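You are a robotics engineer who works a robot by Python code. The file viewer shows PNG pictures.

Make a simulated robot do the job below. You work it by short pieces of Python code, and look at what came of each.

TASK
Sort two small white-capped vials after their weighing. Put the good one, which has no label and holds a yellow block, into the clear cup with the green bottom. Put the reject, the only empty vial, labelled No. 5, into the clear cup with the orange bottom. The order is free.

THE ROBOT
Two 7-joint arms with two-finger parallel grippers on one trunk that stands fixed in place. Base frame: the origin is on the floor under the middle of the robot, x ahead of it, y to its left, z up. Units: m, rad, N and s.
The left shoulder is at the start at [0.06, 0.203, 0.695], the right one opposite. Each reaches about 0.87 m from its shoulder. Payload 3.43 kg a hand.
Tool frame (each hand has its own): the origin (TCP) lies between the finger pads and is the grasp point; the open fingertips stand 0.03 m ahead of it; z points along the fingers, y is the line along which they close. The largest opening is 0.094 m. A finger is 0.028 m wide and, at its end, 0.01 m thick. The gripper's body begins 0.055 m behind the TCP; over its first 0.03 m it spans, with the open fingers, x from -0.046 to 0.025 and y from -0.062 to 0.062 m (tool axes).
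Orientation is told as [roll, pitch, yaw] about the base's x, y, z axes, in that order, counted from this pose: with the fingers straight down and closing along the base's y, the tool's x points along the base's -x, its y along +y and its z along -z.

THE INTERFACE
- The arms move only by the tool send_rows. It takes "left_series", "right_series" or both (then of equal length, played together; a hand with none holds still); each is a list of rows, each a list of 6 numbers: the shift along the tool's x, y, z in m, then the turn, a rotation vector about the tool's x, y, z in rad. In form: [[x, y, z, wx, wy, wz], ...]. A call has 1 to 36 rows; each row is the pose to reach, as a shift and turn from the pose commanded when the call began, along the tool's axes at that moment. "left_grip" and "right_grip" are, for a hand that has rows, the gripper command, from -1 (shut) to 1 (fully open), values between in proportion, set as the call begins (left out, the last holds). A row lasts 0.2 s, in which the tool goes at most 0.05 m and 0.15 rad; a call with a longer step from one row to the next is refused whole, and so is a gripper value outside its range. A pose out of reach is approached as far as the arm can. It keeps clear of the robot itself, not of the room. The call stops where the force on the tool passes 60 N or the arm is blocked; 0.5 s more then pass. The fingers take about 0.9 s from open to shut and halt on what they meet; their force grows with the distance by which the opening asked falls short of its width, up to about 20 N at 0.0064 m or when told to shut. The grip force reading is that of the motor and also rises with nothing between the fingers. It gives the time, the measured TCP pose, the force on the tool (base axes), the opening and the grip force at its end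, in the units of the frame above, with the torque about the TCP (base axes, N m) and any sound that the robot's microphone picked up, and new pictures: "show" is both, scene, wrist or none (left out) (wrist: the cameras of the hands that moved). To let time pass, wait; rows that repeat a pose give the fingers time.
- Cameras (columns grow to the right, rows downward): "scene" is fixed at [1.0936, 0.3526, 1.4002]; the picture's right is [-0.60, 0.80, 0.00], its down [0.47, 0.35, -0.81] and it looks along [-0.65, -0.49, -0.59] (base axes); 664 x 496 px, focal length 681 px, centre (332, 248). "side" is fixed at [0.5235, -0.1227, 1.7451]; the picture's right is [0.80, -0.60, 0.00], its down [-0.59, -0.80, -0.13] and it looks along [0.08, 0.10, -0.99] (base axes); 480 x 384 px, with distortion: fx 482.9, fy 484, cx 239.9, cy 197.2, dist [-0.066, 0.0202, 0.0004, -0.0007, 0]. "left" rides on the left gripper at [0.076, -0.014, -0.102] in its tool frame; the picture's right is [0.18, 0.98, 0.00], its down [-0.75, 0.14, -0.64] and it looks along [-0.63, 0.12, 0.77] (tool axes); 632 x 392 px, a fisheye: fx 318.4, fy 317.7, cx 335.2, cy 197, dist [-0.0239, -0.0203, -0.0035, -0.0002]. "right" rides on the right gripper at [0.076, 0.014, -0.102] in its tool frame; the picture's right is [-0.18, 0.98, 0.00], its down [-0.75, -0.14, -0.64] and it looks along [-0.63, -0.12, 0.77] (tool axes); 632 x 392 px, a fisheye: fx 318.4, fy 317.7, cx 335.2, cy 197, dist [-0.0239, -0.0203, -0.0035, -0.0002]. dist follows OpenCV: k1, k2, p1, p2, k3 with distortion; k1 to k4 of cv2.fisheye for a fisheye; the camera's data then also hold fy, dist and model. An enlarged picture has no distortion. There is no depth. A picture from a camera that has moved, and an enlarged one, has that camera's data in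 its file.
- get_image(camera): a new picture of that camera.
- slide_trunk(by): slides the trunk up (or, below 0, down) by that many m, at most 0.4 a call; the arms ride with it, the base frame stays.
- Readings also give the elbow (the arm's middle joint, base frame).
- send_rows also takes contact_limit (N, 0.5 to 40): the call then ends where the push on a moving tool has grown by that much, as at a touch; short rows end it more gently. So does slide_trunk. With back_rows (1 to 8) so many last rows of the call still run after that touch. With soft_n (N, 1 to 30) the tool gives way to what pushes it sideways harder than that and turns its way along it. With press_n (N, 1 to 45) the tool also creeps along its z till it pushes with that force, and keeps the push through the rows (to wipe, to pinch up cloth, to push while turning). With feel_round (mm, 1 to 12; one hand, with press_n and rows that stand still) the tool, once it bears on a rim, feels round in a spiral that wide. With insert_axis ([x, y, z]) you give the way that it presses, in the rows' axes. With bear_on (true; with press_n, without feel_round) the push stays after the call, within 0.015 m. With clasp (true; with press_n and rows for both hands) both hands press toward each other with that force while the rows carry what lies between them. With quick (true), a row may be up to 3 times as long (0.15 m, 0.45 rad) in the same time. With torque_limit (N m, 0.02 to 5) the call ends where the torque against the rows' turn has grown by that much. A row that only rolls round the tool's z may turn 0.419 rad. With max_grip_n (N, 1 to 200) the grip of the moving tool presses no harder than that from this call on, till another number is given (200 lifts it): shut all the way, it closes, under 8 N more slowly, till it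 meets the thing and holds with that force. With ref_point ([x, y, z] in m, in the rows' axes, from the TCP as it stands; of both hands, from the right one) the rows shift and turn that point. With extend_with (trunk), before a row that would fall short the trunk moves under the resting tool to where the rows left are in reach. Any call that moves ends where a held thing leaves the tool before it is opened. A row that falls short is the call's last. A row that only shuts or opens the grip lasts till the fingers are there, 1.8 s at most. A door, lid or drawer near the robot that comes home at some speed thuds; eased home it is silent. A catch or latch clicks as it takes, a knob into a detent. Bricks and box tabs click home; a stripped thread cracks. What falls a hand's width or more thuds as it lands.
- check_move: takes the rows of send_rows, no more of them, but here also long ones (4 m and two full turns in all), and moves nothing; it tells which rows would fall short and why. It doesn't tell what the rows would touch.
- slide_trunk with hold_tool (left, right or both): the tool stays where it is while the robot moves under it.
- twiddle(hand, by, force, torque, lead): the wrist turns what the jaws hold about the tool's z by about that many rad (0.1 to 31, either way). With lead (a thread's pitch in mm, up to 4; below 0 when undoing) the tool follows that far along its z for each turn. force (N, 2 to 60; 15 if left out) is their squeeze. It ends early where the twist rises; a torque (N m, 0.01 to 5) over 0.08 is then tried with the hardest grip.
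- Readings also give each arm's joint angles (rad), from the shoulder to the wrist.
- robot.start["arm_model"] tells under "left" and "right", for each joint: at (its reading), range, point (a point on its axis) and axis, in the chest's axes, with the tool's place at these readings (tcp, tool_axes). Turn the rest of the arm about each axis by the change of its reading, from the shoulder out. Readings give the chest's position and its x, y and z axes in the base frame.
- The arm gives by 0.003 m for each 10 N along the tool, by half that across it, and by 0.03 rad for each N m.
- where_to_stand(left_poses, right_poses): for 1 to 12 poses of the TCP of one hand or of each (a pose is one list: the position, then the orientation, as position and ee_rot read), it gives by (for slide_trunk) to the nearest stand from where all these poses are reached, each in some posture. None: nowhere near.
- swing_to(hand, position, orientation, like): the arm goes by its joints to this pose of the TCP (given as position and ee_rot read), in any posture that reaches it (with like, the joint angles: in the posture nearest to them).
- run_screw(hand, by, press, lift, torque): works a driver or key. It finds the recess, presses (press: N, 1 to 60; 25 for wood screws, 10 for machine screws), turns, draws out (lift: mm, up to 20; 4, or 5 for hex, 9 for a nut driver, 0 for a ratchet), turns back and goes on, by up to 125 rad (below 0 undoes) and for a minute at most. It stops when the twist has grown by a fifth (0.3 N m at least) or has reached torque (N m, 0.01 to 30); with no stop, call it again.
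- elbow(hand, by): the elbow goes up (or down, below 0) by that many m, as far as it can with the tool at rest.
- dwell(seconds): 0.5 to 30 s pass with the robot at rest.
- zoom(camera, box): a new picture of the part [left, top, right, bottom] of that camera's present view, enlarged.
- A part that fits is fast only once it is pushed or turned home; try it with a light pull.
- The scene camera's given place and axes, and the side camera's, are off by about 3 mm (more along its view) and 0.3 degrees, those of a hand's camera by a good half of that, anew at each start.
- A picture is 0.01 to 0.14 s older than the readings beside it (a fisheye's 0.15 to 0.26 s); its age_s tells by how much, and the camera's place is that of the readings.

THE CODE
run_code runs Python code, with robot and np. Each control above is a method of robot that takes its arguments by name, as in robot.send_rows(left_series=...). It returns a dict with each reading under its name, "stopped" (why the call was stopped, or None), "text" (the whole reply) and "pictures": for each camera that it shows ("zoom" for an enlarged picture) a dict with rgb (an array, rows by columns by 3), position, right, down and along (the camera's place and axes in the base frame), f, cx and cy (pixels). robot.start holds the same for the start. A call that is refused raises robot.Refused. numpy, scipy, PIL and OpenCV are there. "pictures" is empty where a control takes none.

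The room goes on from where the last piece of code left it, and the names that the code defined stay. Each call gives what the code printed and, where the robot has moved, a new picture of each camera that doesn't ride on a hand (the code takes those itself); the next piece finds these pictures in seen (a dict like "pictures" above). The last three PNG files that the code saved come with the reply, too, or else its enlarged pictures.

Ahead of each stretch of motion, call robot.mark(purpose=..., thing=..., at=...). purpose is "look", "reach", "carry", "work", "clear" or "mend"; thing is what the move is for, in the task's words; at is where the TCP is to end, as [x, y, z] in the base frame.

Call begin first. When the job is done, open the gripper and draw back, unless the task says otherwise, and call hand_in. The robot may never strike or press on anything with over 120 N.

Request:
begin()

```text
The code runs in /workdir/runs/start0.
time: 0.0
left_position: [0.2865, 0.1244, 0.9817]
left_ee_rot: [0.001, 0.002, 0.0]
left_ft_force: [0.2, 0.8, -0.4]
left_torque: [-0.04, -0.02, 0.0]
left_finger_gap: 0.0939
left_grip_force: 0.2
left_joint angles: [-0.583, -0.035, 0.227, 1.424, -0.255, 1.997, 0.731]
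left_elbow: [0.0735, 0.3027, 1.0212]
right_position: [0.2833, -0.1345, 0.9813]
right_ee_rot: [0.002, 0.002, 0.001]
right_ft_force: [0.6, 0.2, 0.7]
right_torque: [0.0, 0.01, -0.01]
right_finger_gap: 0.0941
right_grip_force: 0.1
right_joint angles: [-0.15, -0.07, 0.607, 1.44, -0.232, 1.991, 0.681]
right_elbow: [0.0631, -0.2992, 1.0285]
trunk travel left (down, up): [-0.25, 0.0]
chest position: [0.0003, 0.0008, 0.6941]
chest axes: [[1.0, -0.0002, -0.0012], [0.0002, 1.0, 0.0], [0.0012, 0.0, 1.0]]
at 0 s; pictures: scene, side
```

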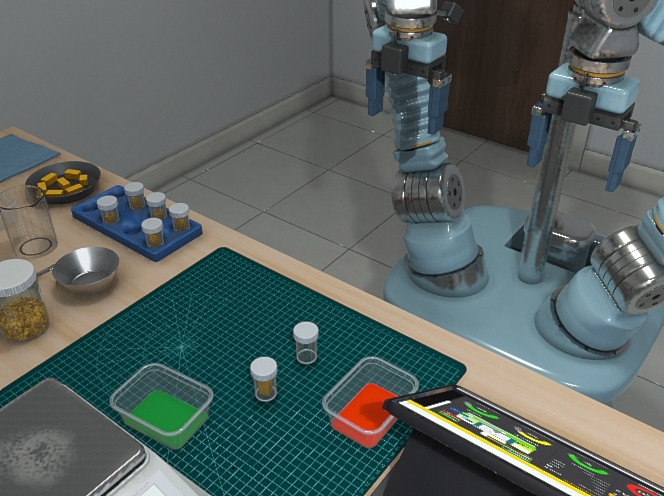

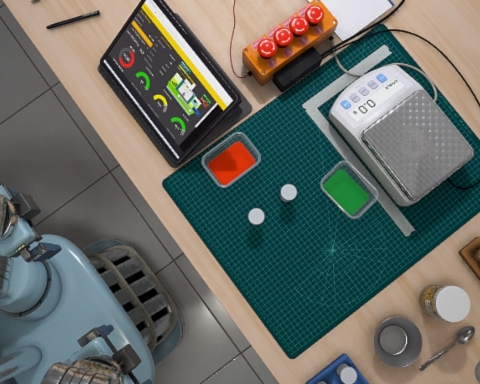

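```python
print(robot.start.keys())
for k,v in robot.start['pictures'].items():
    print(k, {a:b for a,b in v.items() if a!='rgb'})
print(robot.start['arm_model'])
z1=robot.zoom(camera='scene', box=[230,300,350,420])
z2=robot.zoom(camera='side', box=[190,120,390,250])
z3=robot.zoom(camera='scene', box=[90,290,450,480])
print({a:b for a,b in z1['pictures']['zoom'].items() if a!='rgb'}, z1['pictures']['zoom']['rgb'].shape)
```

```text
dict_keys(['stopped', 'text', 'time', 'left_position', 'left_ee_rot', 'left_ft_force', 'left_torque', 'left_finger_gap', 'left_grip_force', 'left_joint angles', 'left_elbow', 'right_position', 'right_ee_rot', 'right_ft_force', 'right_torque', 'right_finger_gap', 'right_grip_force', 'right_joint angles', 'right_elbow', 'trunk travel left (down, up)', 'chest position', 'chest axes', 'pictures', 'arm_model'])
scene {'position': array([1.0936, 0.3526, 1.4002]), 'right': array([-0.6035,  0.7974,  0.    ]), 'down': array([ 0.4678,  0.3541, -0.8098]), 'along': array([-0.6457, -0.4887, -0.5867]), 'f': 681.4, 'cx': 332.0, 'cy': 248.0, 'age_s': 0.093}
right {'position': array([ 0.2062, -0.1219,  1.0854]), 'right': array([1.839e-01, 9.830e-01, 8.000e-04]), 'down': array([ 0.7552, -0.1418,  0.6399]), 'along': array([ 0.6292, -0.117 , -0.7684]), 'f': 318.4, 'cx': 335.2, 'cy': 197.0, 'fy': 317.7, 'dist': array([-0.0239, -0.0203, -0.0035, -0.0002]), 'model': 'fisheye', 'age_s': 0.168}
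left {'position': array([0.2104, 0.1128, 1.0847]), 'right': array([-1.837e-01,  9.830e-01,  3.000e-04]), 'down': array([0.7543, 0.1408, 0.6413]), 'along': array([ 0.6304,  0.1181, -0.7673]), 'f': 318.4, 'cx': 335.2, 'cy': 197.0, 'fy': 317.7, 'dist': array([-0.0239, -0.0203, -0.0035, -0.0002]), 'model': 'fisheye', 'age_s': 0.231}
side {'position': array([ 0.5235, -0.1227,  1.7451]), 'right': array([ 0.8023, -0.5969,  0.    ]), 'down': array([-0.5919, -0.7956, -0.1292]), 'along': array([ 0.0771,  0.1036, -0.9916]), 'f': 482.9, 'cx': 239.9, 'cy': 197.2, 'fy': 484.0, 'dist': array([-0.066 ,  0.0202,  0.0004, -0.0007,  0.    ]), 'model': 'radial', 'age_s': 0.096}
{'left': {'at': [-0.58259, -0.03456, 0.22707, 1.42489, -0.25429, 1.99578, 0.73182], 'range': [[-2.25147, 2.25147], [-1.46608, 2.05949], [-2.56563, 2.56563], [0.03491, 2.56563], [-2.86234, 2.86234], [-2.00713, 2.00713], [-3.00197, 3.00197]], 'point': [[0.0594, 0.1473, -0.1509], [0.0592, 0.2028, 0.0011], [0.0561, 0.24, 0.0971], [0.0741, 0.3022, 0.3313], [0.138, 0.257, 0.4054], [0.2839, 0.1258, 0.4944], [0.284, 0.1258, 0.4244]], 'axis': [[-0.0011, 0.3429, 0.9394], [0.5506, 0.7844, -0.2857], [0.0299, -0.3605, -0.9323], [0.7243, 0.6506, -0.2284], [-0.6772, 0.6089, -0.4131], [0.6684, 0.7438, 0.0007], [-0.0011, 0.0, 1.0]], 'slides': [False, False, False, False, False, False, False], 'tcp': [0.2841, 0.1258, 0.2894], 'tool_axes': [[-1.0, 0.0002, -0.0011], [0.0002, 1.0, 0.0], [0.0011, 0.0, -1.0]]}, 'right': {'at': [-0.14923, -0.07051, 0.60703, 1.44007, -0.23213, 1.99142, 0.6805], 'range': [[-2.25147, 2.25147], [-1.46608, 2.05949], [-2.56563, 2.56563], [0.03491, 2.56563], [-2.86234, 2.86234], [-2.00713, 2.00713], [-3.00197, 3.00197]], 'point': [[0.0594, -0.1473, -0.1509], [0.0592, -0.2028, 0.0011], [0.0519, -0.239, 0.0972], [0.0614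, -0.3008, 0.3321], [0.1273, -0.2584, 0.406], [0.2802, -0.1348, 0.4942], [0.2802, -0.1347, 0.4242]], 'axis': [[0.0011, 0.3429, -0.9394], [-0.1491, 0.9289, 0.3389], [-0.0707, -0.3519, 0.9334], [-0.6851, 0.6972, 0.211], [0.7096, 0.5733, 0.4096], [-0.6288, 0.7775, 0.0011], [0.0004, 0.0018, -1.0]], 'slides': [False, False, False, False, False, False, False], 'tcp': [0.2803, -0.1345, 0.2892], 'tool_axes': [[-1.0, 0.0005, -0.0004], [0.0005, 1.0, 0.0018], [0.0004, 0.0018, -1.0]]}}
{'position': array([1.0936, 0.3526, 1.4002]), 'right': array([-0.6035,  0.7974,  0.    ]), 'down': array([ 0.4678,  0.3541, -0.8098]), 'along': array([-0.6457, -0.4887, -0.5867]), 'f': 2816.3, 'cx': 505.6, 'cy': -214.9, 'age_s': 0.093} (496, 664, 3)
at 0 s; pictures: 002_zoom.png, 003_zoom.png, 004_zoom.png
```

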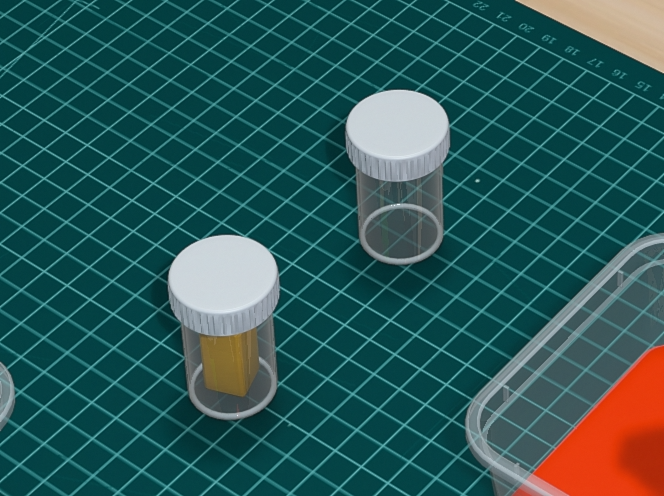

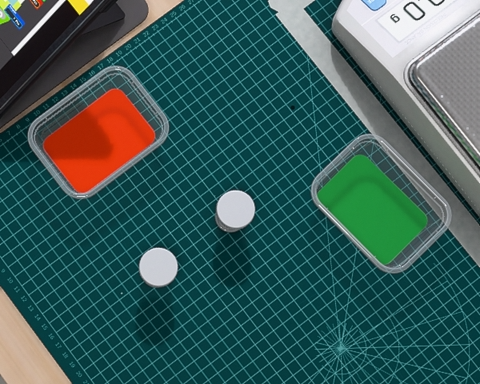

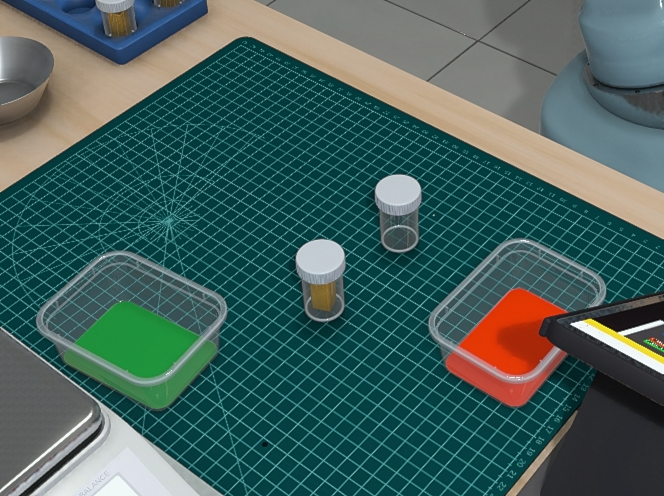

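```python
from PIL import Image
z4=robot.zoom(camera='scene', box=[70,165,210,270])
Image.fromarray(z4['pictures']['zoom']['rgb']).save('rack.png')
L=robot.get_image(camera='left'); R=robot.get_image(camera='right')
Image.fromarray(L['pictures']['left']['rgb']).resize((1264,784),Image.LANCZOS).save('L.png')
Image.fromarray(R['pictures']['right']['rgb']).resize((1264,784),Image.LANCZOS).save('R.png')
```

```text
at 0 s; pictures: rack.png, L.png, R.png
```

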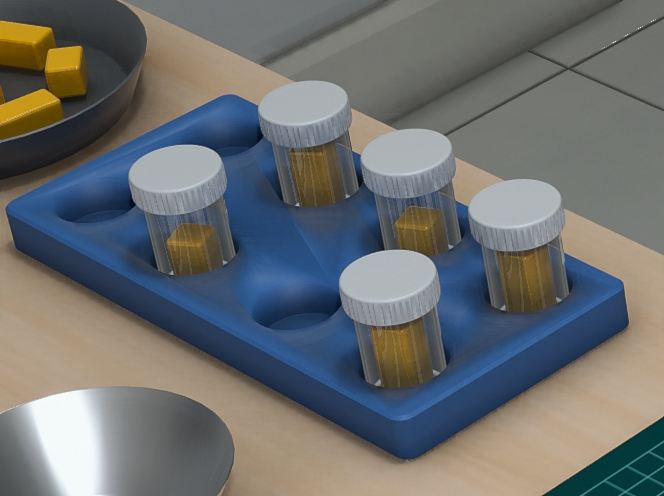

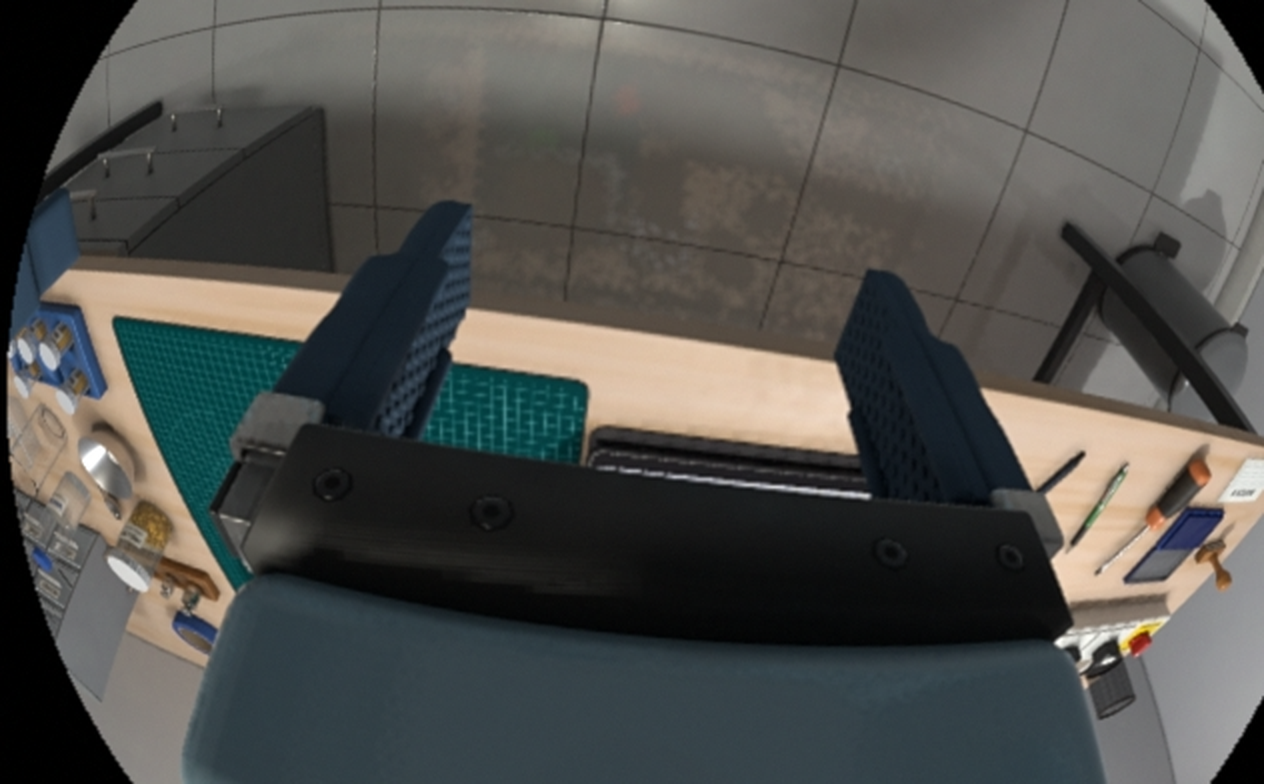

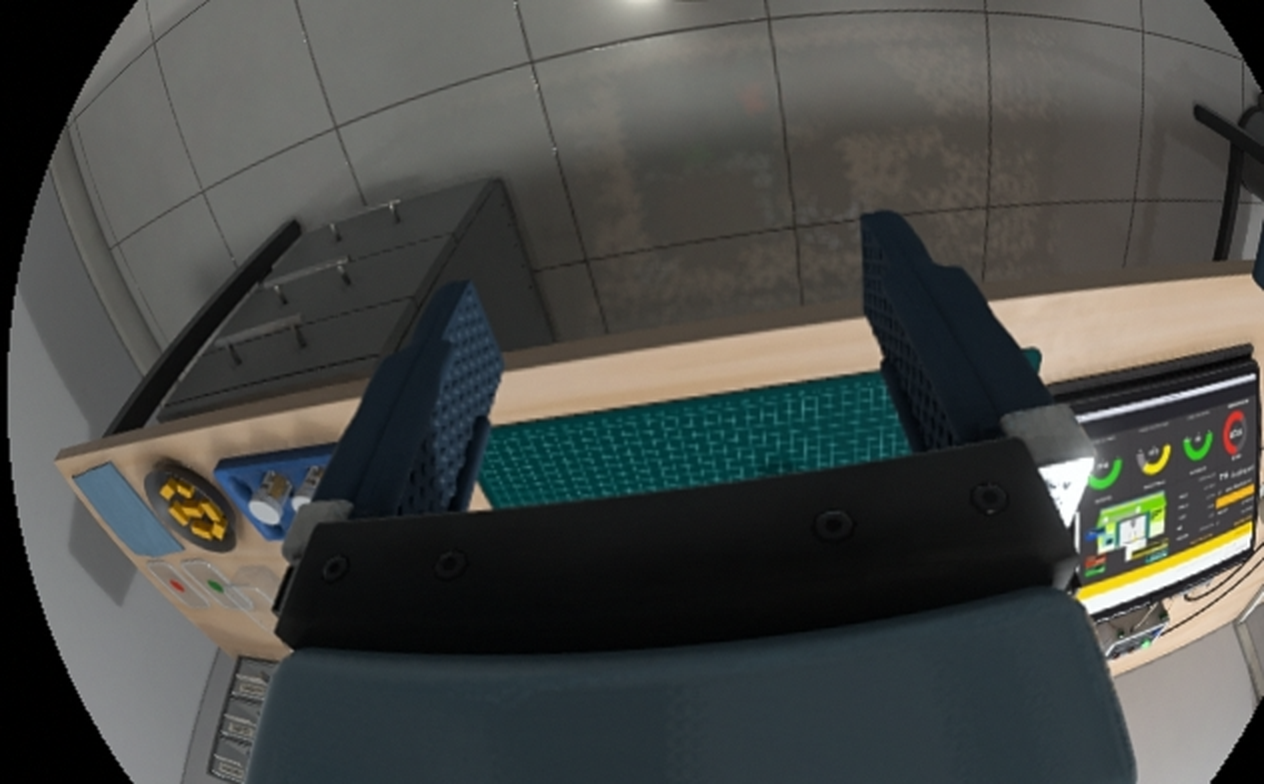

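```python
zs=robot.zoom(camera='scene', box=[235,312,335,410])['pictures']['zoom']
zt=robot.zoom(camera='side', box=[235,170,315,234])['pictures']['zoom']
zl=robot.zoom(camera='left', box=[0,140,70,220])['pictures']['zoom']
for z in (zs,zt): print({a:b for a,b in z.items() if a!='rgb'}, z['rgb'].shape)
Image.fromarray(zs['rgb']).resize((1328,992),Image.LANCZOS).save('zs.png')
Image.fromarray(zt['rgb']).resize((960,768),Image.LANCZOS).save('zt.png')
Image.fromarray(zl['rgb']).save('zl.png')
```

```text
{'position': array([1.0936, 0.3526, 1.4002]), 'right': array([-0.6035,  0.7974,  0.    ]), 'down': array([ 0.4678,  0.3541, -0.8098]), 'along': array([-0.6457, -0.4887, -0.5867]), 'f': 3448.6, 'cx': 569.9, 'cy': -323.9, 'age_s': 0.093} (496, 664, 3)
{'position': array([ 0.5235, -0.1227,  1.7451]), 'right': array([ 0.8023, -0.5969,  0.    ]), 'down': array([-0.5919, -0.7956, -0.1292]), 'along': array([ 0.0771,  0.1036, -0.9916]), 'f': 2891.0, 'cx': 29.2, 'cy': 163.2, 'age_s': 0.096} (384, 480, 3)
at 0 s; pictures: zs.png, zt.png, zl.png
```

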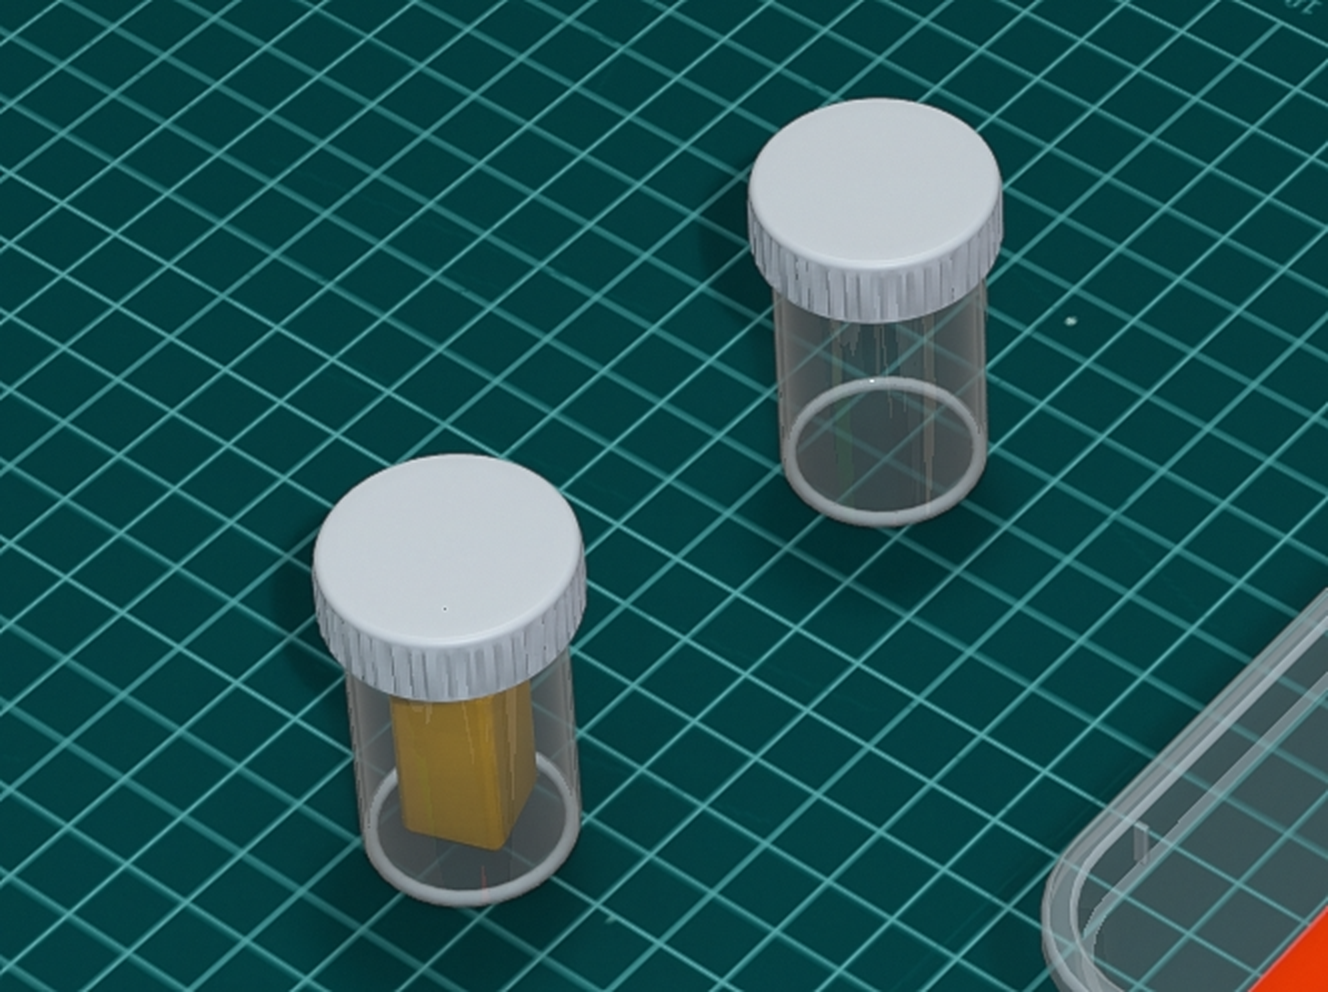

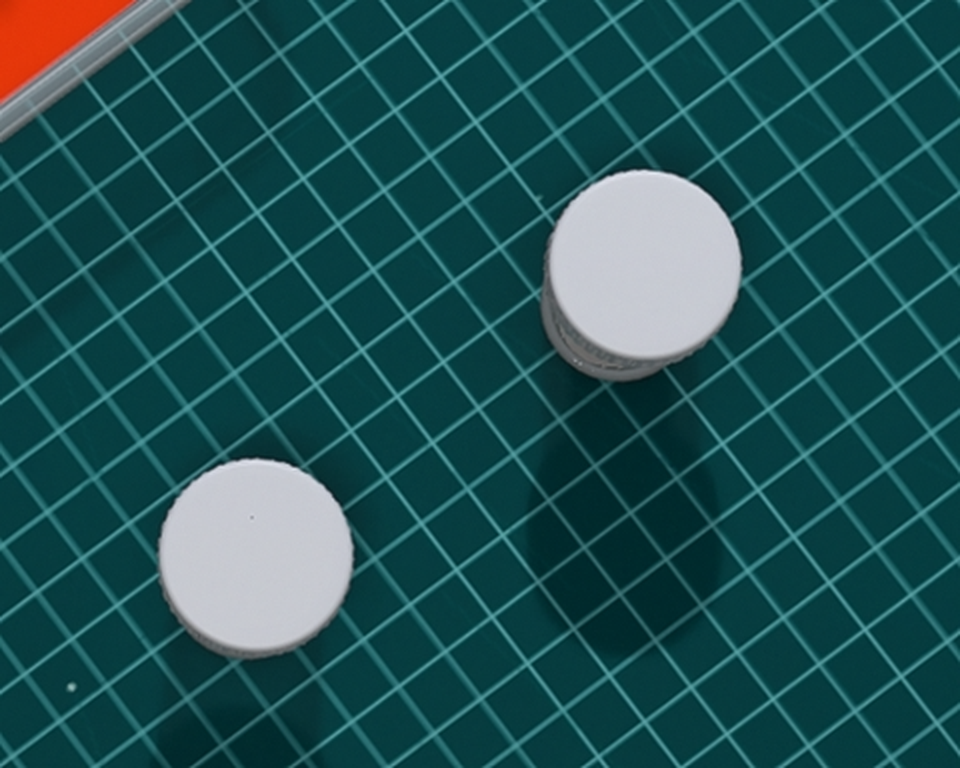

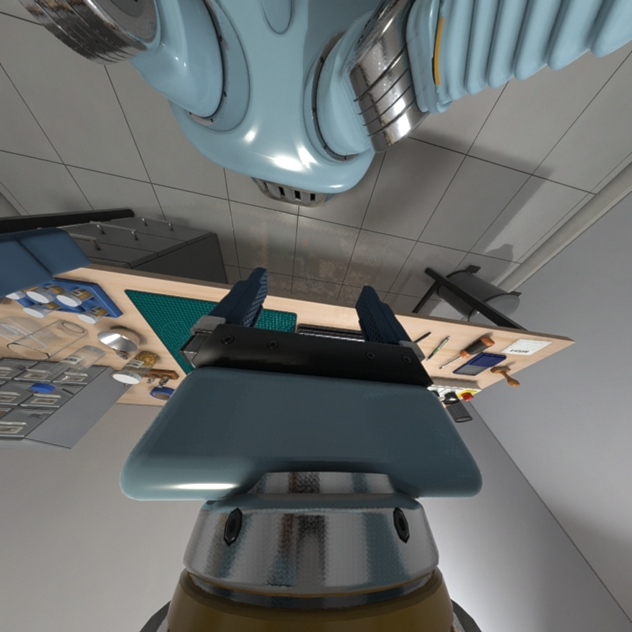

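```python
def ray(p,u,v):
    d=p['along']+p['right']*(u-p['cx'])/p['f']+p['down']*(v-p['cy'])/p.get('fy',p['f'])
    return np.array(p['position']), d/np.linalg.norm(d)
def tri(*rs):
    A=np.zeros((3,3));b=np.zeros(3)
    for o,d in rs:
        M=np.eye(3)-np.outer(d,d);A+=M;b+=M@o
    x=np.linalg.solve(A,b)
    return x,[np.linalg.norm(np.cross(x-o,d)) for o,d in rs]
def onz(r,z):
    o,d=r;return o+d*(z-o[2])/d[2]
def proj(p,X):
    d=np.array(X)-p['position'];z=d@p['along']
    return np.array([p['cx']+p['f']*(d@p['right'])/z,p['cy']+p.get('fy',p['f'])*(d@p['down'])/z])
good=tri(ray(zs,448/2,548/2),ray(zt,645/2,264/2))
rej=tri(ray(zs,875/2,183/2),ray(zt,256/2,555/2))
speck=tri(ray(zs,1071/2,321/2),ray(zt,71/2,687/2))
print(good,rej,speck)
for X,b in ((good[0],(472,827)),(rej[0],(885,452))):
    o,d=ray(zs,b[0]/2,b[1]/2)
    print(tri((o,d),(X,np.array([0,0,1.]))))
    print('dia',96.5*((X-zt['position'])@zt['along'])/zt['f'])
g1=robot.zoom(camera='scene', box=[100,355,225,455])['pictures']['zoom']
g2=robot.zoom(camera='side', box=[308,152,392,226])['pictures']['zoom']
Image.fromarray(g1['rgb']).resize((1328,992),Image.LANCZOS).save('g1.png')
Image.fromarray(g2['rgb']).resize((960,768),Image.LANCZOS).save('g2.png')
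```

```text
(array([ 0.67860864, -0.07046085,  0.79822623]), [np.float64(0.0038353522408354117), np.float64(0.003835352240835596)]) (array([ 0.59789165, -0.07026194,  0.79792243]), [np.float64(0.004231938946157369), np.float64(0.004231938946157418)]) (array([ 0.56248547, -0.06666091,  0.74854396]), [np.float64(0.004510064473548899), np.float64(0.00451006447354881)])
(array([ 0.67721939, -0.06907996,  0.74868356]), [np.float64(0.0019587875111559015), np.float64(0.0019587875111558213)])
dia 0.0319204670545163
(array([ 0.59645291, -0.06855172,  0.7498832 ]), [np.float64(0.0022349098273331865), np.float64(0.002234909827333074)])
dia 0.03172348079879215
at 0 s; pictures: g1.png, g2.png
```

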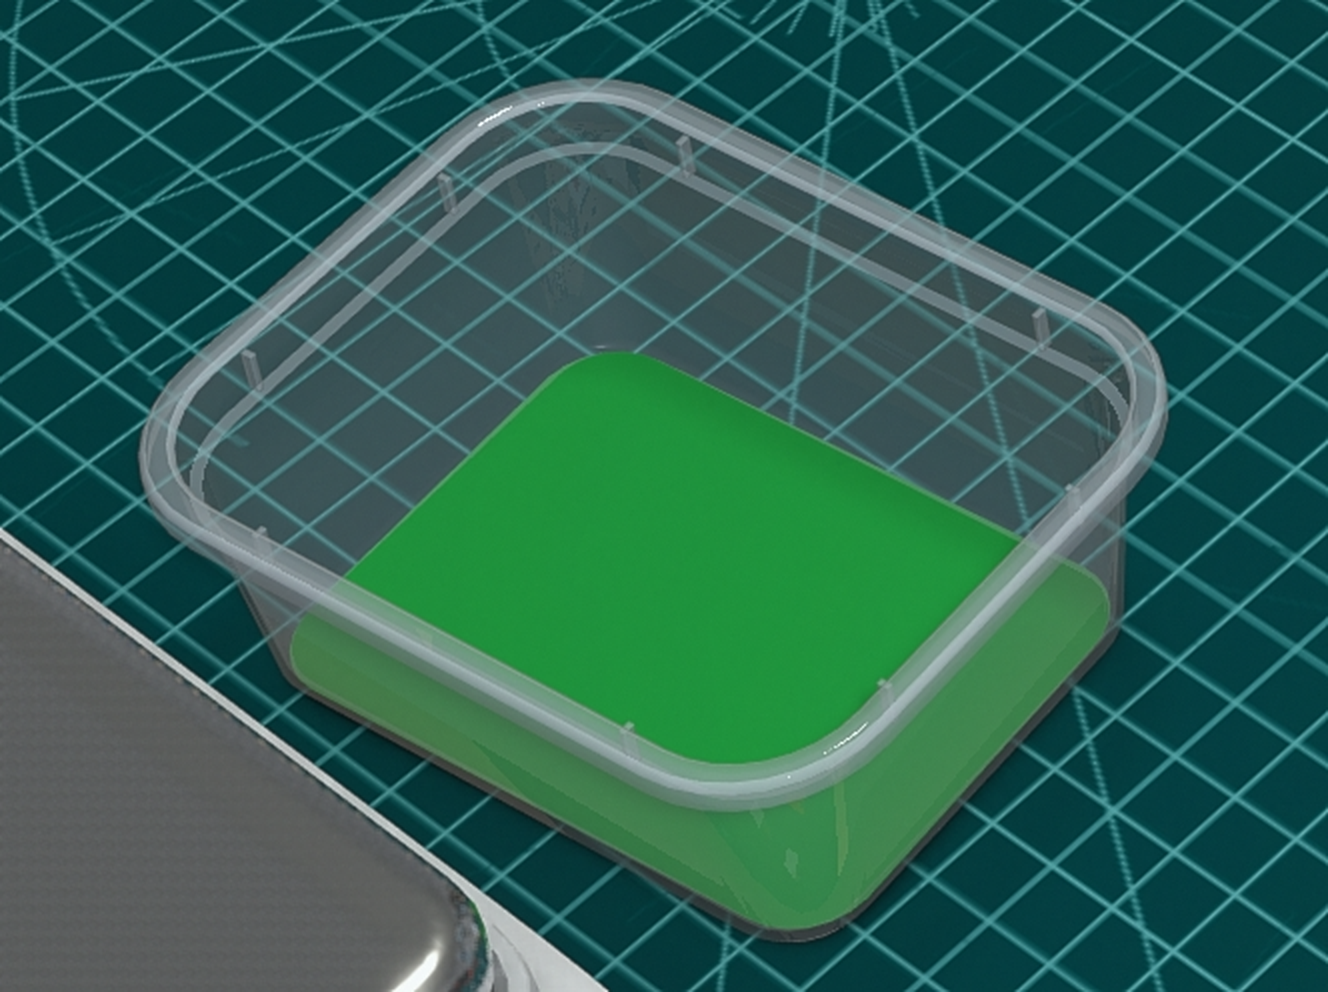

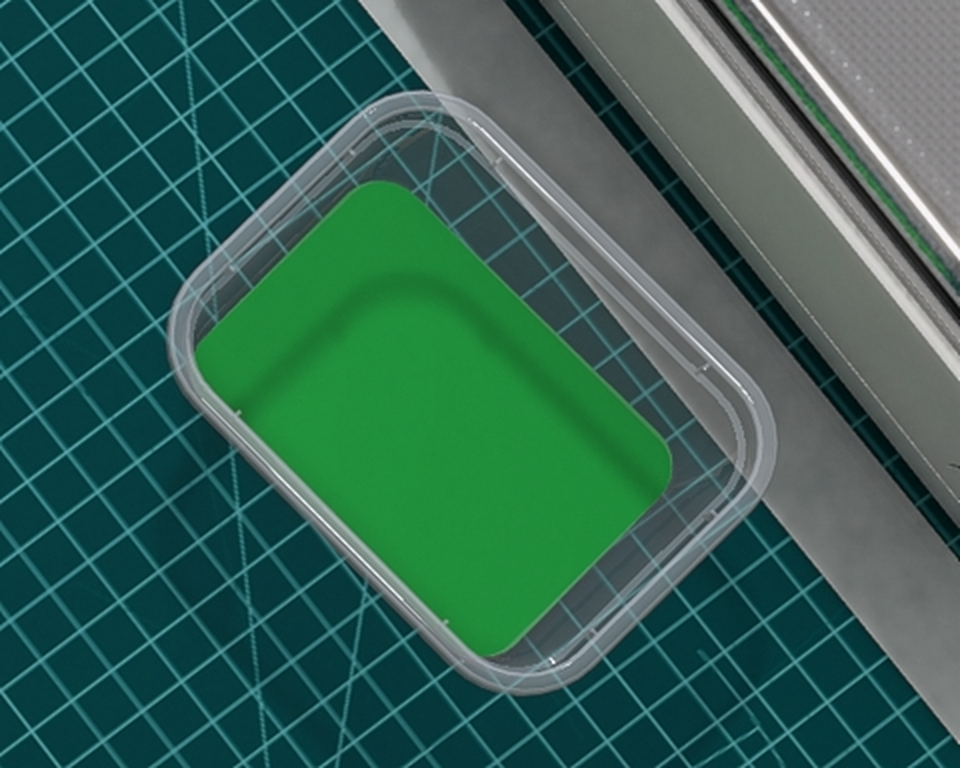

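```python
o1=robot.zoom(camera='scene', box=[310,345,475,460])['pictures']['zoom']
o2=robot.zoom(camera='side', box=[160,85,280,195])['pictures']['zoom']
Image.fromarray(o1['rgb']).resize((1328,992),Image.LANCZOS).save('o1.png')
Image.fromarray(o2['rgb']).resize((960,768),Image.LANCZOS).save('o2.png')
```

```text
at 0 s; pictures: o1.png, o2.png
```

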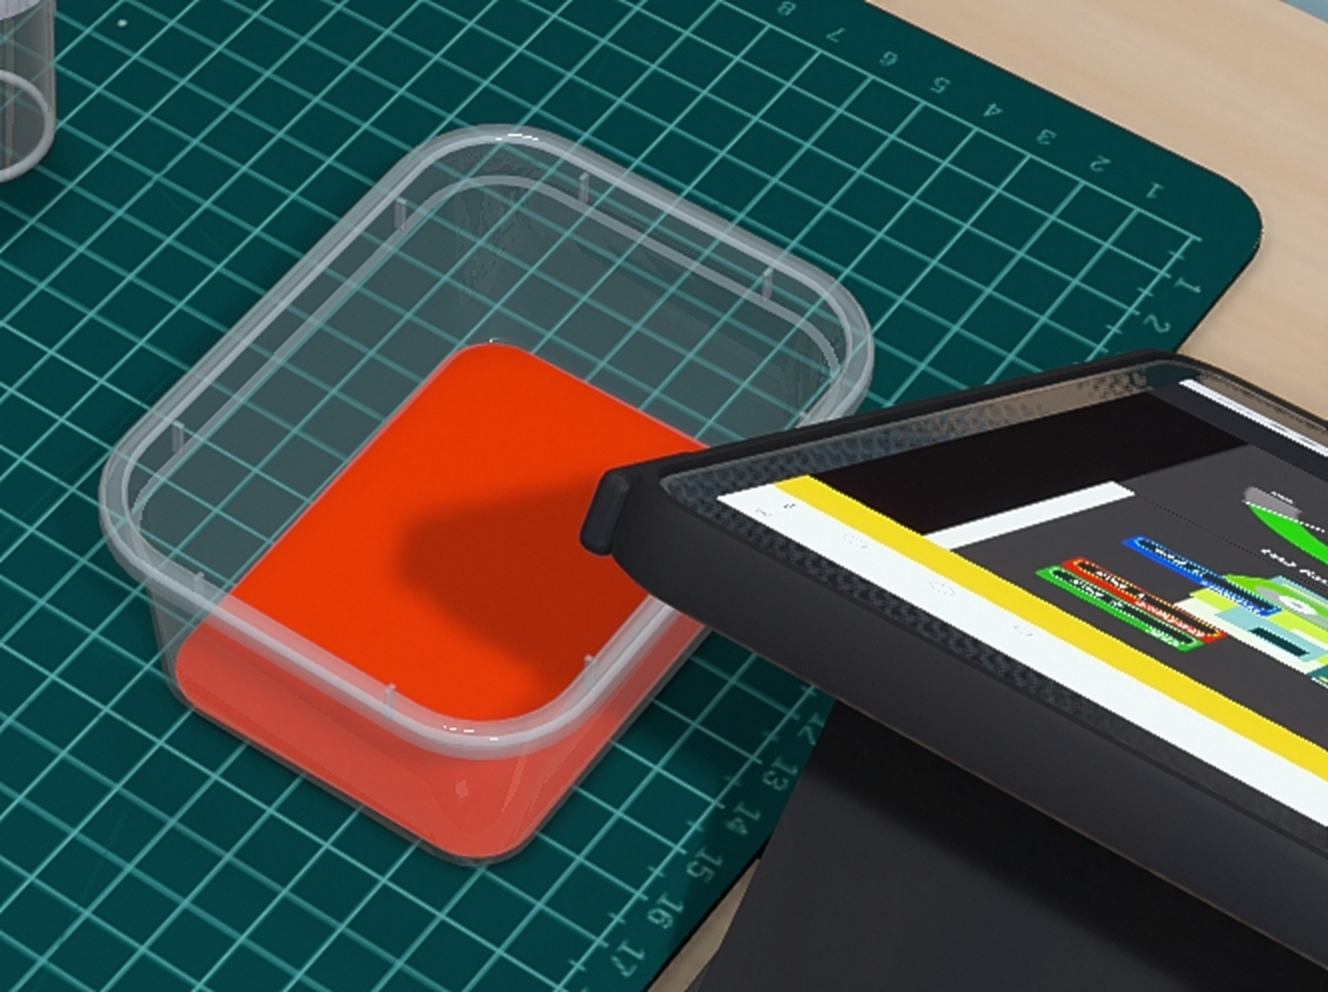

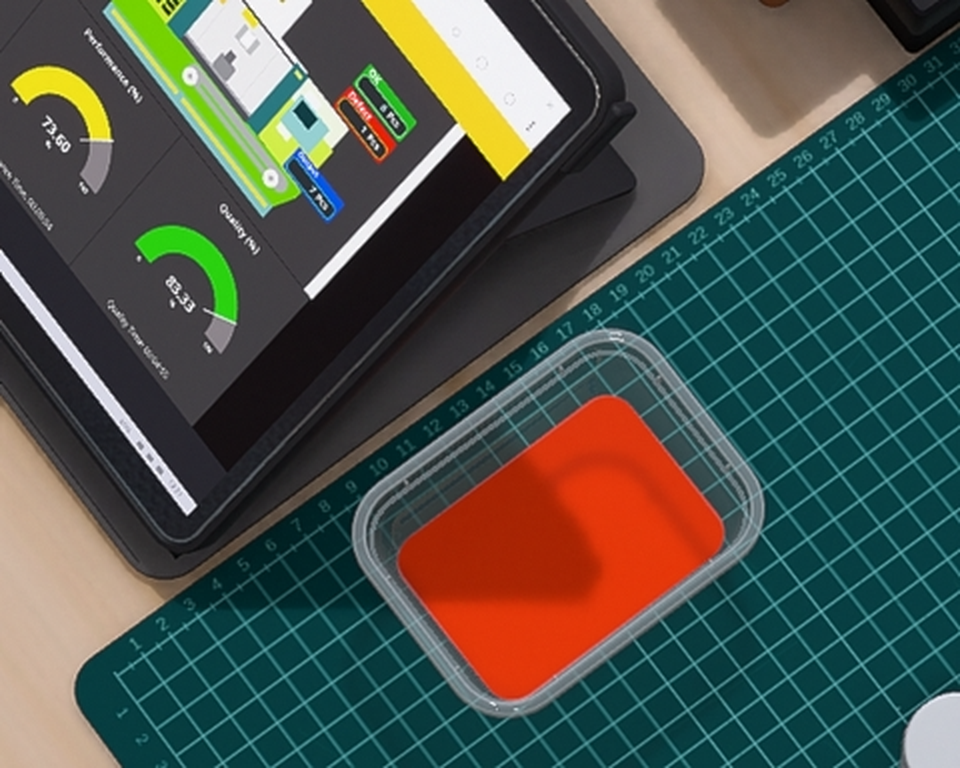

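```python
def T(p,a,q,b): 
    x,e=tri(ray(p,a[0]/2,a[1]/2),ray(q,b[0]/2,b[1]/2)); return np.round(x,4),round(float(e[0]),4)
print('green ribs')
# rib tops
for a,b in [((686,140),(445,622)),((1040,312),(238,412)),((1072,488),(232,268)),((884,682),(352,150)),((629,725),(497,161)),((261,530),(704,369)),((249,353),(712,514)),((445,177),(594,632))]:
    print(T(g1,a,g2,b))
print('green bottom corners')
for a,b in [((615,352),(490,657)),((1108,600),(196,350)),((800,928),(380,181)),((291,655),(671,470))]:
    print(T(g1,a,g2,b))
print('orange bottom corners')
for a,b in [((490,343),(512,700)),((177,665),(723,530)),((480,857),(610,395))]:
    print(T(o1,a,o2,b))
print('orange rim')
for a,b in [((505,125),(508,716)),((872,355),(353,535)),((490,755),(610,329)),((101,500),(765,510))]:
    print(T(o1,a,o2,b))
print('tablet')
for a,b in [((718,496),(570,105)),((807,476),(505,180)),((606,510),(615,120)),((1180,381),(192,514))]:
    print(T(o1,a,o2,b))
print('mat 0 corner', T(o1,(1193,236),o2,(118,675)))
for z in (0.75,0.79):
    print(z,'side green', onz(ray(g2,433/2,418/2),z), onz(ray(g2,472/2,392/2),z),'side orange',onz(ray(o2,561/2,547/2),z),onz(ray(o2,559/2,522/2),z))
    print(z,'scene green', onz(ray(g1,700/2,630/2),z), onz(ray(g1,655/2,430/2),z))
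```

```text
green ribs
(array([ 0.7488, -0.1713,  0.7883]), 0.0039)
(array([ 0.7422, -0.1154,  0.7883]), 0.0037)
(array([ 0.7589, -0.0925,  0.7878]), 0.0035)
(array([ 0.7921, -0.0883,  0.7883]), 0.0032)
(array([ 0.8135, -0.107 ,  0.7879]), 0.0032)
(array([ 0.8202, -0.1632,  0.7878]), 0.0032)
(array([ 0.8036, -0.1862,  0.7881]), 0.0033)
(array([ 0.7707, -0.1902,  0.7882]), 0.0037)
green bottom corners
(array([ 0.7592, -0.1831,  0.7515]), 0.0055)
(array([ 0.7508, -0.1002,  0.755 ]), 0.0038)
(array([ 0.8038, -0.0959,  0.7505]), 0.0026)
(array([ 0.8137, -0.1768,  0.7497]), 0.0035)
orange bottom corners
(array([0.5869, 0.0247, 0.7505]), 0.0053)
(array([0.6691, 0.0266, 0.7538]), 0.0037)
(array([0.6676, 0.0807, 0.7497]), 0.0033)
orange rim
(array([0.5794, 0.018 , 0.7886]), 0.0076)
(array([0.5771, 0.0872, 0.78  ]), 0.0048)
(array([0.6751, 0.0881, 0.7855]), 0.0017)
(array([0.6767, 0.0186, 0.7913]), 0.0038)
tablet
(array([0.688 , 0.1256, 0.8758]), 0.0033)
(array([0.6644, 0.1248, 0.8576]), 0.0038)
(array([0.696 , 0.1152, 0.8734]), 0.0027)
(array([0.5436, 0.123 , 0.7686]), 0.0044)
mat 0 corner (array([0.4971, 0.1018, 0.7482]), 0.0049)
0.75 side green [ 0.78441877 -0.14227225  0.75      ] [ 0.7940086  -0.14280852  0.75      ] side orange [0.62965246 0.04922538 0.75      ] [0.63373506 0.05575209 0.75      ]
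0.75 scene green [ 0.77916088 -0.13685966  0.75      ] [ 0.76097126 -0.16559365  0.75      ]
0.79 side green [ 0.77393063 -0.1414855   0.79      ] [ 0.78313497 -0.14200021  0.79      ] side orange [0.62538545 0.0423145  0.79      ] [0.62930395 0.04857886 0.79      ]
0.79 scene green [ 0.79850503 -0.10674834  0.79      ] [ 0.78143442 -0.13371461  0.79      ]
at 0 s; pictures: none, as the robot has not moved
```

```python
from scipy.spatial.transform import Rotation as Rot, Slerp
from scipy.interpolate import CubicSpline
R0=np.diag([-1.,1,-1])
def Rrpy(rpy): return Rot.from_euler('xyz',rpy).as_matrix()@R0
def Rty(tilt,yaw): return Rrpy([0,-np.radians(tilt),np.radians(yaw)])
last=robot.start
def cur(): return np.array(last['right_position']),Rrpy(last['right_ee_rot'])
def to_rows(poses,start=None):
    p0,Rc=start or cur()
    return [list(map(float,np.r_[Rc.T@(p-p0),Rot.from_matrix(Rc.T@R).as_rotvec()])) for p,R in poses]
def pose6(p,tilt,yaw): return [*map(float,p),0,-np.radians(tilt),np.radians(yaw)]
AHEAD=0.014
def tcp_for(cap,tilt,yaw,back=0): return np.array(cap)-Rty(tilt,yaw)[:,2]*(AHEAD+back)
REJ=np.array([0.598,-0.070,0.793]);GOOD=np.array([0.6786,-0.0705,0.793])
ORA=np.array([0.627,0.052,0.795]);GRE=np.array([0.781,-0.139,0.795])
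up=np.array([0,0,1.])
tests={'rej':[(REJ,35,45,0.07),(REJ,35,45,0),(REJ+.06*up,35,45,0)],
'ora':[(ORA+.06*up,35,85,0),(ORA,35,85,0)],
'ora75':[(ORA+.06*up,35,75,0),(ORA,35,75,0)],
'ora40':[(ORA+.06*up,40,85,0),(ORA,40,85,0)],
'good':[(GOOD,45,12,0.07),(GOOD,45,12,0)],
'gre45':[(GRE+.06*up,45,7,0),(GRE,45,7,0)],
'gre40':[(GRE+.06*up,40,7,0),(GRE,40,7,0)]}
for k,v in tests.items():
    print(k, robot.where_to_stand(right_poses=[pose6(tcp_for(*a),a[1],a[2]) for a in v])['text'])
seq=tests['rej']+tests['ora']+tests['ora'][:1]+tests['good']+[(GOOD+.06*up,45,12,0)]+tests['gre45']
print(robot.check_move(right_series=to_rows([(tcp_for(*a),Rty(a[1],a[2])) for a in seq]))['text'])
```

```text
rej by: 0.0
ora by: None
ora75 by: None
ora40 by: None
good by: 0.0
gre45 by: None
gre40 by: None
every row is in reach
at 0 s; pictures: scene, side
```

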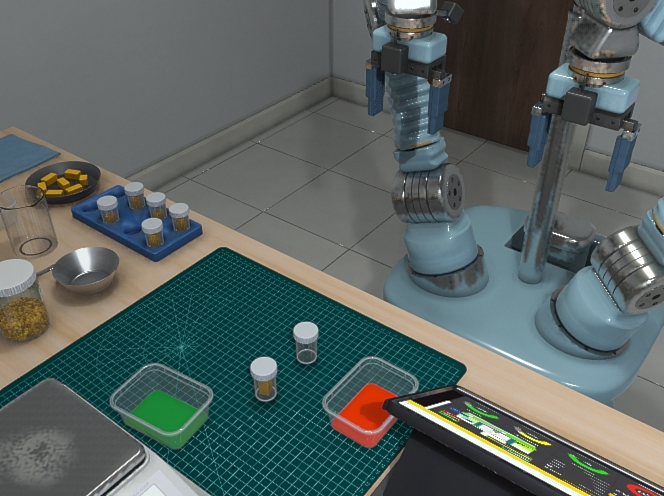

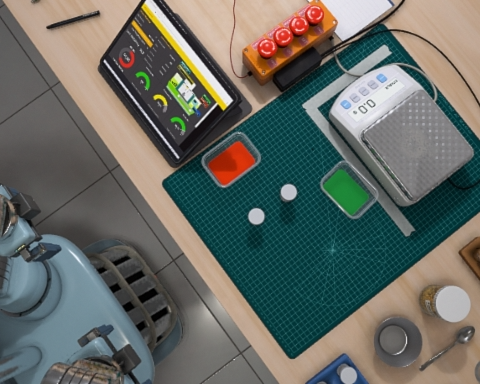

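```python
am=robot.start['arm_model']['right']
PT=np.array(am['point']);AX=np.array(am['axis']);Q0=np.array(am['at']);RG=np.array(am['range'])
CH=np.array(robot.start['chest position']);CA=np.array(robot.start['chest axes']).T
def fk(q):
    R=np.eye(3);t=np.zeros(3);pts=[]
    for i in range(7):
        pts.append(CH+CA@(R@PT[i]+t))
        Ri=Rot.from_rotvec(AX[i]/np.linalg.norm(AX[i])*(q[i]-Q0[i])).as_matrix()
        t=t+R@(PT[i]-Ri@PT[i]);R=R@Ri
    return CH+CA@(R@np.array(am['tcp'])+t),CA@R@np.array(am['tool_axes']).T,pts
print([ (round(a,2),round(np.linalg.norm(fk(np.r_[Q0[:3],a,Q0[4:]])[2][5]-fk(Q0)[2][1]),4)) for a in (0.035,0.2,0.4,0.6,0.8,1.0,1.44)])
S=fk(Q0)[2][1];print(S)
def wd(cap,t,y): return np.linalg.norm(tcp_for(cap,t,y)-0.205*Rty(t,y)[:,2]-S)
for name,c,opts in (('ora',ORA,[(35,85),(35,75),(40,75),(45,75),(45,85),(40,70),(40,60),(35,60),(45,60),(40,45)]),('gre',GRE,[(40,7),(45,7),(50,7),(55,7)])):
    for t,y in opts:
        print(name,t,y,round(wd(c,t,y),3),round(wd(c+.06*up,t,y),3),robot.where_to_stand(right_poses=[pose6(tcp_for(c,t,y),t,y)])['text'],robot.where_to_stand(right_poses=[pose6(tcp_for(c+.06*up,t,y),t,y)])['text'])
```

```text
[(0.04, np.float64(0.6613)), (0.2, np.float64(0.6641)), (0.4, np.float64(0.6615)), (0.6, np.float64(0.6522)), (0.8, np.float64(0.6365)), (1.0, np.float64(0.6144)), (1.44, np.float64(0.5446))]
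[ 0.05946076 -0.20201184  0.69512896]
ora 35 85 0.636 0.664 by: None by: None
ora 35 75 0.618 0.647 by: 0.0 by: None
ora 40 75 0.606 0.635 by: 0.0 by: None
ora 45 75 0.595 0.623 by: 0.0 by: 0.0
ora 45 85 0.618 0.645 by: 0.0 by: None
ora 40 70 0.597 0.626 by: 0.0 by: 0.0
ora 40 60 0.58 0.61 by: 0.0 by: 0.0
ora 35 60 0.595 0.625 by: 0.0 by: 0.0
ora 45 60 0.565 0.595 by: 0.0 by: 0.0
ora 40 45 0.561 0.592 by: 0.0 by: 0.0
gre 40 7 0.642 0.669 by: None by: None
gre 45 7 0.624 0.651 by: 0.0 by: None
gre 50 7 0.606 0.633 by: 0.0 by: None
gre 55 7 0.59 0.615 by: 0.0 by: 0.0
at 0 s; pictures: scene, side
```

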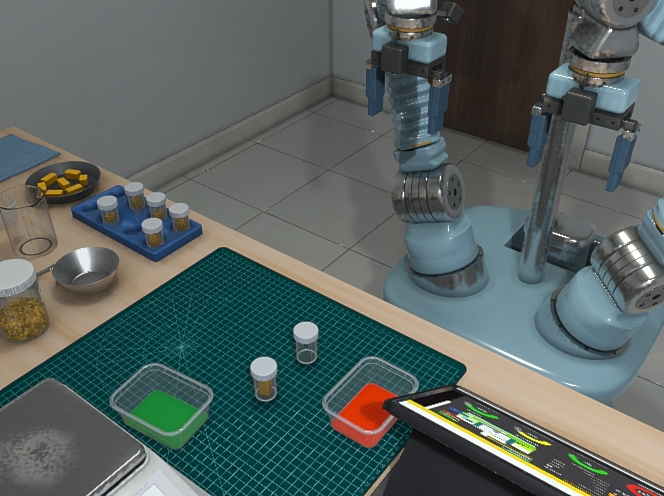

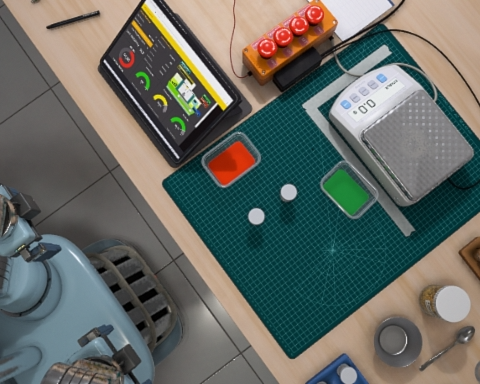

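```python
def ease(n):
    t=np.arange(1,n+1)/n; return t*t*(3-2*t)
def bez(P,s):
    P=[np.array(p,float) for p in P]
    while len(P)>1: P=[a*(1-s)+b*s for a,b in zip(P[:-1],P[1:])]
    return P[0]
def path(ctrl,R1,n,r0=0.,r1=1.,start=None):
    p0,Rc=start or cur()
    sl=Slerp([0,1],Rot.from_matrix([Rc,R1]))
    return [(bez([p0]+list(ctrl),s),sl(float(np.clip((s-r0)/(r1-r0),0,1))).as_matrix()) for s in ease(n)]
def steps(poses):
    a=[cur()]+poses
    return max(np.linalg.norm(b[0]-c[0]) for b,c in zip(a[:-1],a[1:])),max(Rot.from_matrix(b[1].T@c[1]).magnitude() for b,c in zip(a[:-1],a[1:]))
def go(poses,**k):
    global last
    last=robot.send_rows(right_series=to_rows(poses),**k)
    print({a:(np.round(last[a],4).tolist() if a!='stopped' else last[a]) for a in ('stopped','time','right_position','right_ee_rot','right_ft_force','right_finger_gap','right_grip_force','right_joint angles','right_elbow')})
    return last
def grip(g): return 2*g/0.094-1
R1=Rty(42,45)
pre=tcp_for(REJ,42,45,0.065)
P=path([pre-R1[:,2]*0.05,pre],R1,13)
print(steps(P),robot.check_move(right_series=to_rows(P))['text'])
robot.mark(purpose='reach',thing='reject vial (empty, No. 5)',at=tcp_for(REJ,42,45).tolist())
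go(P,right_grip=grip(0.066))
w=robot.get_image(camera='right')['pictures']['right']
Image.fromarray(w['rgb']).resize((1264,784),Image.LANCZOS).save('w.png')
```

```text
(np.float64(0.04273699219801945), 0.1222067466978828) every row is in reach
{'stopped': None, 'time': 3.8, 'right_position': [0.5597, -0.1074, 0.8545], 'right_ee_rot': [-0.003, -0.733, 0.783], 'right_ft_force': [0.8, -0.4, -1.6], 'right_finger_gap': 0.0661, 'right_grip_force': 0.0, 'right_joint angles': [0.178, 0.201, 0.515, 1.623, -0.084, 0.808, -0.531], 'right_elbow': [0.1595, -0.316, 1.004]}
at 4 s; pictures: scene, side, w.png
```

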